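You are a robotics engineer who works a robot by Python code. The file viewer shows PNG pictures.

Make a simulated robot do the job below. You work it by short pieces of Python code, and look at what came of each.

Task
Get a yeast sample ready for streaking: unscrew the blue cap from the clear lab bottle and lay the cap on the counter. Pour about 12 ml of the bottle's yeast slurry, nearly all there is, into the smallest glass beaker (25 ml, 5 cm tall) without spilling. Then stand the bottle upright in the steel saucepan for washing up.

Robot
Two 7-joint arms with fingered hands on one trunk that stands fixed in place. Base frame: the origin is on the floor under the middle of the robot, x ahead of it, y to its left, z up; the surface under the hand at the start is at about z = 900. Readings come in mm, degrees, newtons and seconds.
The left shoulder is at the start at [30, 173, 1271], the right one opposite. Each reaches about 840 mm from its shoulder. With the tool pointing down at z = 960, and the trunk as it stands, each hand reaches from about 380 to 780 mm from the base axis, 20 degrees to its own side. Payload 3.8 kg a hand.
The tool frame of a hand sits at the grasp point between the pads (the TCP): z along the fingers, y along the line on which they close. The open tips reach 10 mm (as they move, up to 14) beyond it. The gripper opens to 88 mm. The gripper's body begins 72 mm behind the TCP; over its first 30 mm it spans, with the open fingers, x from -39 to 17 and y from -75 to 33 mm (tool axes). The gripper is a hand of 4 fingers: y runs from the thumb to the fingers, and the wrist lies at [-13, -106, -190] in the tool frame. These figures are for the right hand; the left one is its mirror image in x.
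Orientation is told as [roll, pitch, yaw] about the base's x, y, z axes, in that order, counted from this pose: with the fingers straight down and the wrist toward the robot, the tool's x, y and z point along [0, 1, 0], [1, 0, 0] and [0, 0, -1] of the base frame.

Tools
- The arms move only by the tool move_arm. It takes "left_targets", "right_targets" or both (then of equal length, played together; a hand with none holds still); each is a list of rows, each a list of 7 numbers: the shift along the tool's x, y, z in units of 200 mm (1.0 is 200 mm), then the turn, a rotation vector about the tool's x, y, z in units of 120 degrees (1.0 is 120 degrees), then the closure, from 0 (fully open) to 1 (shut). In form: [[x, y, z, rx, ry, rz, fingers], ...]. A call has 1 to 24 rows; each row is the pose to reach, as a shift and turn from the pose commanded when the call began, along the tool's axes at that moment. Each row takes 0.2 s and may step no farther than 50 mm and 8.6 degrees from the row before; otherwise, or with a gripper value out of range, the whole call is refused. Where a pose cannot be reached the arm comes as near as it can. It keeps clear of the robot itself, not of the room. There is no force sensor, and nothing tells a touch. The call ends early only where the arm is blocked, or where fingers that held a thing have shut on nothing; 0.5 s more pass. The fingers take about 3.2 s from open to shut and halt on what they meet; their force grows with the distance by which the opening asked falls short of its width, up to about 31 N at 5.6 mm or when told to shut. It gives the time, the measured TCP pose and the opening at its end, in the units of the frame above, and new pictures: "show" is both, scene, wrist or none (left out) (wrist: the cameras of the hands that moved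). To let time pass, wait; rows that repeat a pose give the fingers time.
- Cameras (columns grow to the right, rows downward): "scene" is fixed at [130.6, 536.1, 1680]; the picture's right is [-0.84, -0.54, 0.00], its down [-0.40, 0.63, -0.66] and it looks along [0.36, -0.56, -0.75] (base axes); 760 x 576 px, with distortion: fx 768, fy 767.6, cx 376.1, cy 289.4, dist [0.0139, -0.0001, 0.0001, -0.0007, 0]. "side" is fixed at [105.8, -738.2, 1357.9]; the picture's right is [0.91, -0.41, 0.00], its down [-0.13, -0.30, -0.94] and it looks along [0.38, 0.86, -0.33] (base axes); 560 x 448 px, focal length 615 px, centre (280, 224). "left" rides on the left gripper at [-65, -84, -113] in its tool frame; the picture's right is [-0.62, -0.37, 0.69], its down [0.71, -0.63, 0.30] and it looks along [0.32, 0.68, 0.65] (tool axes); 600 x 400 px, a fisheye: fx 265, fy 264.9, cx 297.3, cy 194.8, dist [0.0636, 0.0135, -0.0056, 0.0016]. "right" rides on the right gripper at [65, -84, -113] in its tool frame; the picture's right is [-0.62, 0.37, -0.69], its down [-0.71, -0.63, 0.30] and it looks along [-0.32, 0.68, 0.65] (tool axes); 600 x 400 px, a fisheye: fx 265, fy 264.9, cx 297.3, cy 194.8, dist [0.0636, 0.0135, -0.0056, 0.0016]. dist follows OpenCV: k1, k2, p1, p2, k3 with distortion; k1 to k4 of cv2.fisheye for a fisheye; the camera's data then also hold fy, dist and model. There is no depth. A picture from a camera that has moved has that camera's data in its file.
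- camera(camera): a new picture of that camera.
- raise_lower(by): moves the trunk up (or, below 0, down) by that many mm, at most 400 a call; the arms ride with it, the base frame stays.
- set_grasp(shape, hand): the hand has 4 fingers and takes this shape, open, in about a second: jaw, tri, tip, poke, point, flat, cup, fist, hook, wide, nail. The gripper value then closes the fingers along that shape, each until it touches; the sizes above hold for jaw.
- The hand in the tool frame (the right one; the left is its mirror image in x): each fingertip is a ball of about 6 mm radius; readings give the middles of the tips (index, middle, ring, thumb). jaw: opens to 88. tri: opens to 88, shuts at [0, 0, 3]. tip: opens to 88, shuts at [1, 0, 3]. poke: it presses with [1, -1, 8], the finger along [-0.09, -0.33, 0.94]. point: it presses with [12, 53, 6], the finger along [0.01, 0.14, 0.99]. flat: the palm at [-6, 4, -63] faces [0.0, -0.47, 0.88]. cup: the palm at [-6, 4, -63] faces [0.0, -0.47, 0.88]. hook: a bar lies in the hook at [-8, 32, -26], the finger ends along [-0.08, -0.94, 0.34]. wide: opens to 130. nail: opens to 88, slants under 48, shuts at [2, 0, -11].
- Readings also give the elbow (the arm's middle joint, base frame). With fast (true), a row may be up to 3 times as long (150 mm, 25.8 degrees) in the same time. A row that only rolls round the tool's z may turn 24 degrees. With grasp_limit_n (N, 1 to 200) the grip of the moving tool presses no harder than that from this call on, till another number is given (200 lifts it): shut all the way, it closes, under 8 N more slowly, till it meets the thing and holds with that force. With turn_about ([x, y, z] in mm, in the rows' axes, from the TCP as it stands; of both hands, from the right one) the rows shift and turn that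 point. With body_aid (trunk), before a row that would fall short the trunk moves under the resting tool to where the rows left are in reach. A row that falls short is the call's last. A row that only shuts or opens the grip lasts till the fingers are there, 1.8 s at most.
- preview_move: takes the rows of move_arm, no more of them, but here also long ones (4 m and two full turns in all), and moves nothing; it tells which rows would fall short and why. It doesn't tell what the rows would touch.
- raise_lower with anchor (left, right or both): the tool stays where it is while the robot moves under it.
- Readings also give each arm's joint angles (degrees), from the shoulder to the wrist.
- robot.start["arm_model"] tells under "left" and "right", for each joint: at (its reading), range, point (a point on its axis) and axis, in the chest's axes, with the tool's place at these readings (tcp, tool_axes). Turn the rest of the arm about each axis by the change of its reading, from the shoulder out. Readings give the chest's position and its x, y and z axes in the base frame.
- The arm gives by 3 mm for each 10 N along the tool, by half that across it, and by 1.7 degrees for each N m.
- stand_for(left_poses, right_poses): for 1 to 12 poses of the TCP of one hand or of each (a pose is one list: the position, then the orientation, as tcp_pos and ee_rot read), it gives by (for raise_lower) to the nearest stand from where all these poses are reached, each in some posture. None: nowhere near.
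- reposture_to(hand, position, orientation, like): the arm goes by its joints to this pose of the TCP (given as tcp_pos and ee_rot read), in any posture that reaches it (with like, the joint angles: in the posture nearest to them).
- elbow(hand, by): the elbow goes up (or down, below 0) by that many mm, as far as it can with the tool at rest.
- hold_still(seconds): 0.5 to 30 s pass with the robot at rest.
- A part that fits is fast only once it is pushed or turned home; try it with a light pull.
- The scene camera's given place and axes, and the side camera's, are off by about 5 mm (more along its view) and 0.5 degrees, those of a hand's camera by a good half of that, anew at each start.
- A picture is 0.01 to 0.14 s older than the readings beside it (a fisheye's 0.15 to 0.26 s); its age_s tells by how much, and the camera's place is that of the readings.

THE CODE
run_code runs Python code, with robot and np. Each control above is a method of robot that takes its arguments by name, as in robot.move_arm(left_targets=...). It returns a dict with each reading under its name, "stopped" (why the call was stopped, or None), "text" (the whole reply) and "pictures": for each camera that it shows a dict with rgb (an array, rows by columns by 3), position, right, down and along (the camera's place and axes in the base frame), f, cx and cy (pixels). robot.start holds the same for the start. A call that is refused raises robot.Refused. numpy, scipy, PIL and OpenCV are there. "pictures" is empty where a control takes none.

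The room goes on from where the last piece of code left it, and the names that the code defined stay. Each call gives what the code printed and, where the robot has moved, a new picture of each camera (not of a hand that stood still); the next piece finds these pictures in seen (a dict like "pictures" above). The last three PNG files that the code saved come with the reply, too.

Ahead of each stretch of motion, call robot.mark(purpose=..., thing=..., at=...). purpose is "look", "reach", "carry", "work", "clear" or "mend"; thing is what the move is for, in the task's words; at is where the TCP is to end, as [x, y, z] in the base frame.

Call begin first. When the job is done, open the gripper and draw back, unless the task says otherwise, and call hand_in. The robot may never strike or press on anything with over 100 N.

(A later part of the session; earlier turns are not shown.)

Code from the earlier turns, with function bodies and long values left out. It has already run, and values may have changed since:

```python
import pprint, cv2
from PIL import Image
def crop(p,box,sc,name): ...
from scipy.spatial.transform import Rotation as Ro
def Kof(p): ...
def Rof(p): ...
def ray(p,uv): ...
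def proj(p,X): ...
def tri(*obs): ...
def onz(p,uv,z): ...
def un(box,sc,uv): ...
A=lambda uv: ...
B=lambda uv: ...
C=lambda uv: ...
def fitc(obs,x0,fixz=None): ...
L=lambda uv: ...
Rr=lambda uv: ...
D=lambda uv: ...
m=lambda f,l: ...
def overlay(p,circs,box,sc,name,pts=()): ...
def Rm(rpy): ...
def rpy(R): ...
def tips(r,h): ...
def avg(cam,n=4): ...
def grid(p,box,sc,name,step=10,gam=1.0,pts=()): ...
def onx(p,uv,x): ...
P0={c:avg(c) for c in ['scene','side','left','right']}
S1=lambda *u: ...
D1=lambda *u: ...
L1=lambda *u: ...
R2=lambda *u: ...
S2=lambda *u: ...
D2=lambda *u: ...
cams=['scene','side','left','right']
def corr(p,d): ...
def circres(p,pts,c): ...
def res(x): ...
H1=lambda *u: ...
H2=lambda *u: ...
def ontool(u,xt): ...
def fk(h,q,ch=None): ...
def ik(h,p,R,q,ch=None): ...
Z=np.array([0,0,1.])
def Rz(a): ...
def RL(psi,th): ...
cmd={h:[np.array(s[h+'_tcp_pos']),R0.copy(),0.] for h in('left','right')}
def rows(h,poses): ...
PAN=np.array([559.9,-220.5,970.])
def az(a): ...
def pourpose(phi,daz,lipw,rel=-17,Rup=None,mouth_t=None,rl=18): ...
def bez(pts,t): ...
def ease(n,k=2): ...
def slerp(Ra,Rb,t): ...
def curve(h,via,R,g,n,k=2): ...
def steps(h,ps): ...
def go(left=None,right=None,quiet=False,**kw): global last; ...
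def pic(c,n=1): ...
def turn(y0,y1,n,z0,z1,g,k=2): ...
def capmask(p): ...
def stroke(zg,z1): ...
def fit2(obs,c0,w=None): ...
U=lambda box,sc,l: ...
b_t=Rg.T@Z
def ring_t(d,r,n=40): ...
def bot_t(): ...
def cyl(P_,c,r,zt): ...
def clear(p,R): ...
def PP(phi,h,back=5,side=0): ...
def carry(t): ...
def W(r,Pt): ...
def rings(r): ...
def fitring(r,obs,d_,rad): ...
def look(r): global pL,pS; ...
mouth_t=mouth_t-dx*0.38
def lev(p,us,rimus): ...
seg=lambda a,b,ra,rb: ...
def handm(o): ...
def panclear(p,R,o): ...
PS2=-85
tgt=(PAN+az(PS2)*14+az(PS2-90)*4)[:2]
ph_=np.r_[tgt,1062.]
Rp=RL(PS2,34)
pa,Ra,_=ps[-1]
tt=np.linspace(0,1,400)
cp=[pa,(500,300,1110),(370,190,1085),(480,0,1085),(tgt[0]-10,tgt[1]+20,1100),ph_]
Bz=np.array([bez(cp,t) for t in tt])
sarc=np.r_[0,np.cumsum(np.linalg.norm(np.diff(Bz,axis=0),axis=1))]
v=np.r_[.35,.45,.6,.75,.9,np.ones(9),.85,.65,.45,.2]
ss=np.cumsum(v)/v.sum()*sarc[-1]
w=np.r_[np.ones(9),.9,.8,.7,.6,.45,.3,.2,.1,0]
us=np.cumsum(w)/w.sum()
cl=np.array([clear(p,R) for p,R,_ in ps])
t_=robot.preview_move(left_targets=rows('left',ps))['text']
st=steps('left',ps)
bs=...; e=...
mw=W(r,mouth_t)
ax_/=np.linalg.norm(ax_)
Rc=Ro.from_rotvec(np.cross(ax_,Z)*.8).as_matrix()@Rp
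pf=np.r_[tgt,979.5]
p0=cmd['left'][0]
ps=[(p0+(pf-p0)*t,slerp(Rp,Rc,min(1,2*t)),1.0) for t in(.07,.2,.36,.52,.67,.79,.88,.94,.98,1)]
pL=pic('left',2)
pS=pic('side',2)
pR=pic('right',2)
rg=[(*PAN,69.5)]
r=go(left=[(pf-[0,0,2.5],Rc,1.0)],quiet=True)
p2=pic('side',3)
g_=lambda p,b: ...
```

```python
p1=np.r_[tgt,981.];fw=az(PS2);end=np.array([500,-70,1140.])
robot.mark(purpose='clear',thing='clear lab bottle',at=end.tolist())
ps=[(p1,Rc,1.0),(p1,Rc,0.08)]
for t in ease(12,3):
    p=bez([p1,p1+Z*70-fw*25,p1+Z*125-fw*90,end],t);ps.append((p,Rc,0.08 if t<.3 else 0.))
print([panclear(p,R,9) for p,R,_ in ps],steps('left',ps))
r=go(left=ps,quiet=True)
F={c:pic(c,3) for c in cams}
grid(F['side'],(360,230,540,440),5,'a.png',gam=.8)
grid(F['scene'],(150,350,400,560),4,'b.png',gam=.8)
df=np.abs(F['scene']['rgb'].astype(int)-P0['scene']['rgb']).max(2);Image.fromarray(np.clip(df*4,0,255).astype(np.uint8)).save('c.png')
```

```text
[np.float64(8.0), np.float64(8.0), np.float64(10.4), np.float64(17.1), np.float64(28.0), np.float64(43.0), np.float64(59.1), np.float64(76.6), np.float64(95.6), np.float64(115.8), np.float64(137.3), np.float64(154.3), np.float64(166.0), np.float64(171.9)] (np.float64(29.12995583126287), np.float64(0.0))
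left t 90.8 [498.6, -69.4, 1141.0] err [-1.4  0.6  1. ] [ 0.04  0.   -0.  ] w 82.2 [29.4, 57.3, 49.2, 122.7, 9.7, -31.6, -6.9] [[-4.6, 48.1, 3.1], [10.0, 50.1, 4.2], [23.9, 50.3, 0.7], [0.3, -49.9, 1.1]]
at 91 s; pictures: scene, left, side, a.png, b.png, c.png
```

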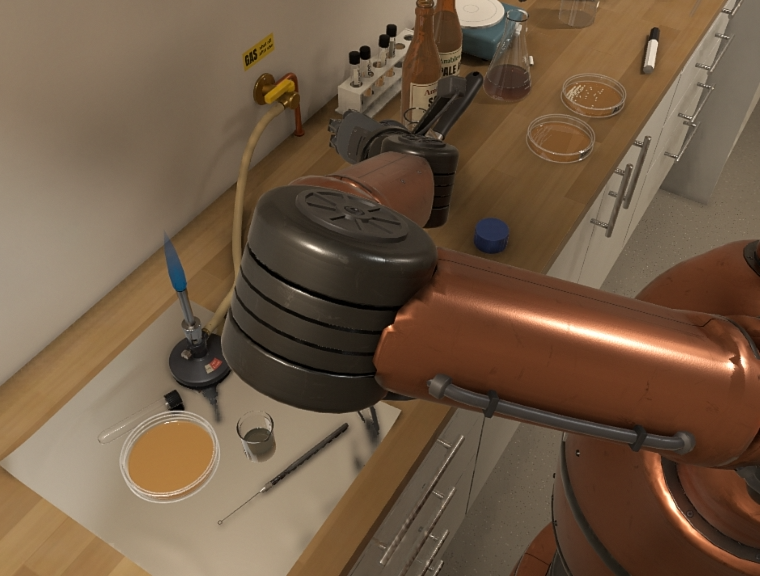

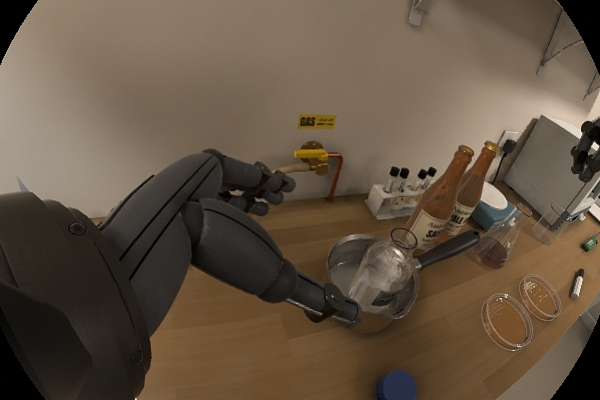

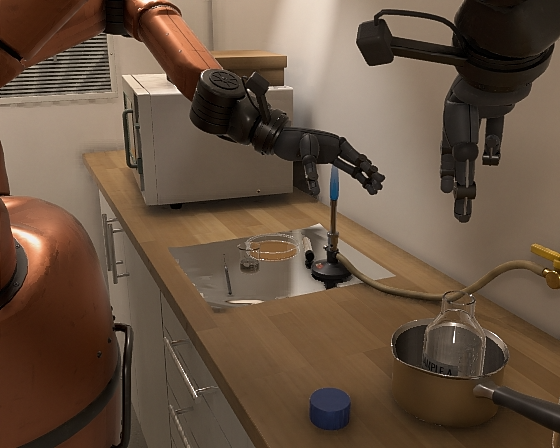

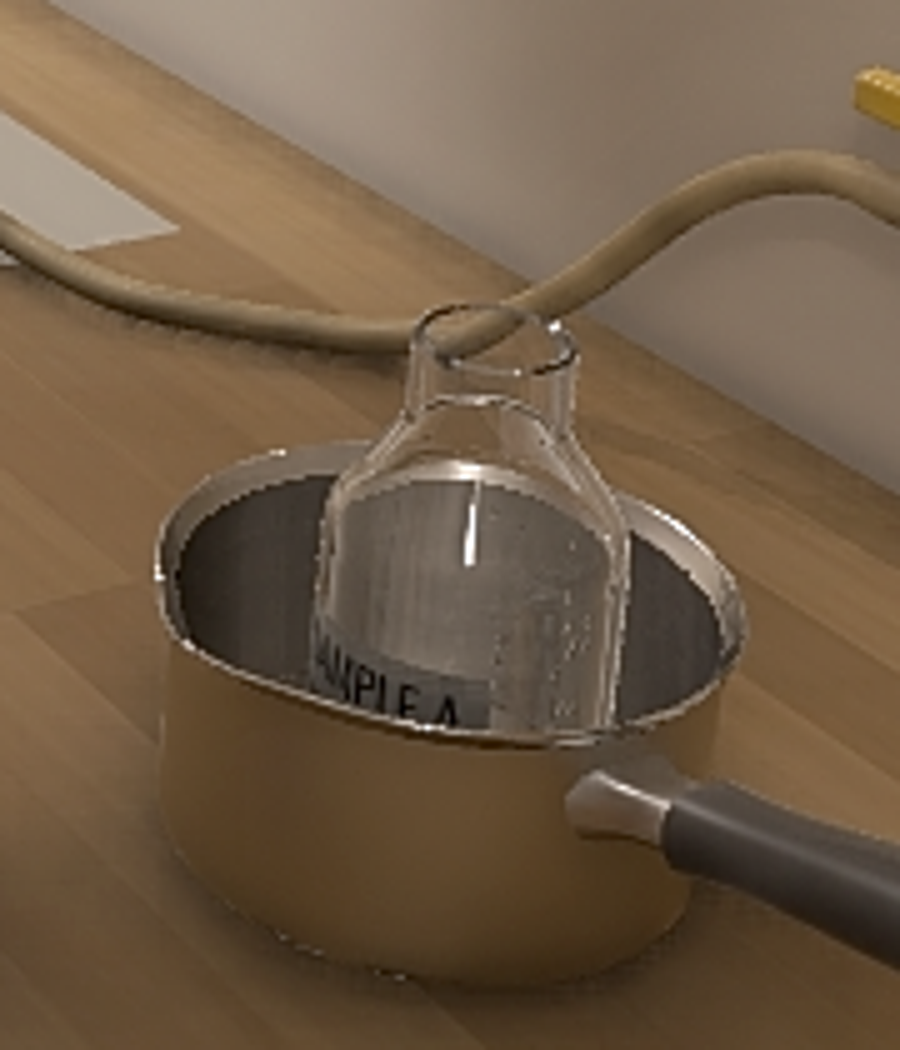

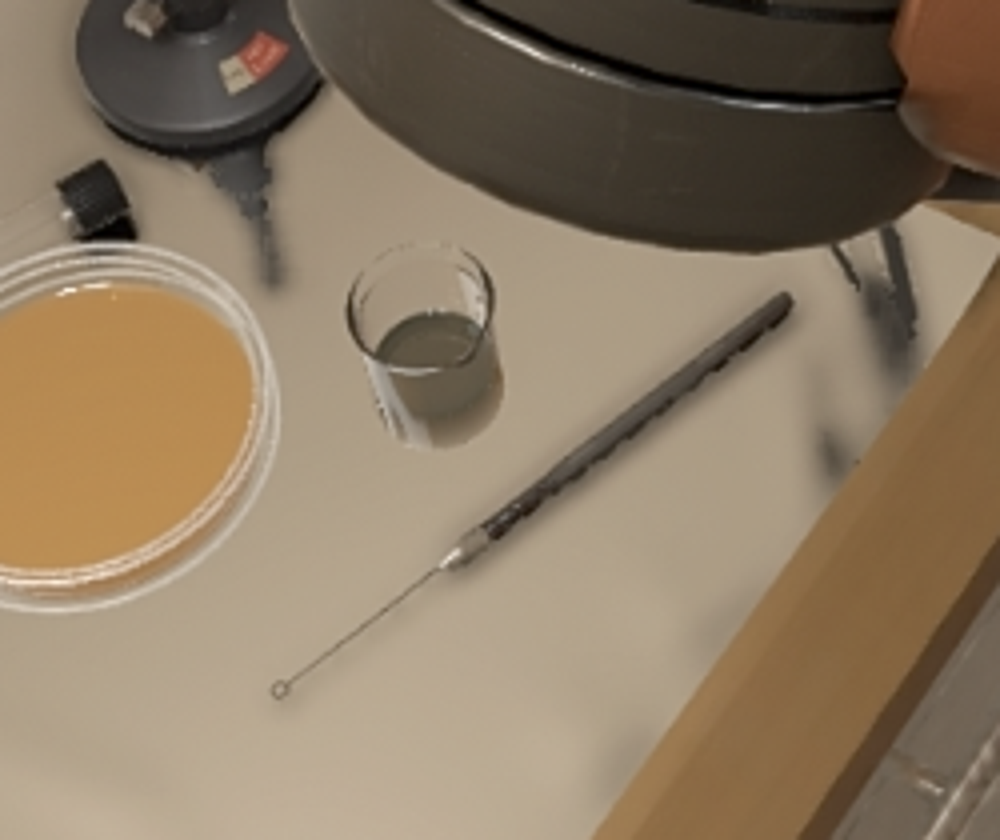

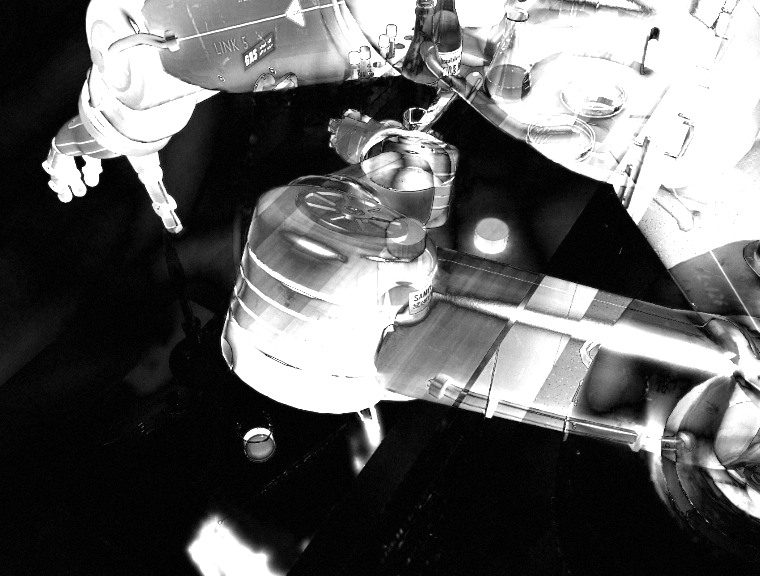

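Request:
hand_in()

```text
Handed in.
```

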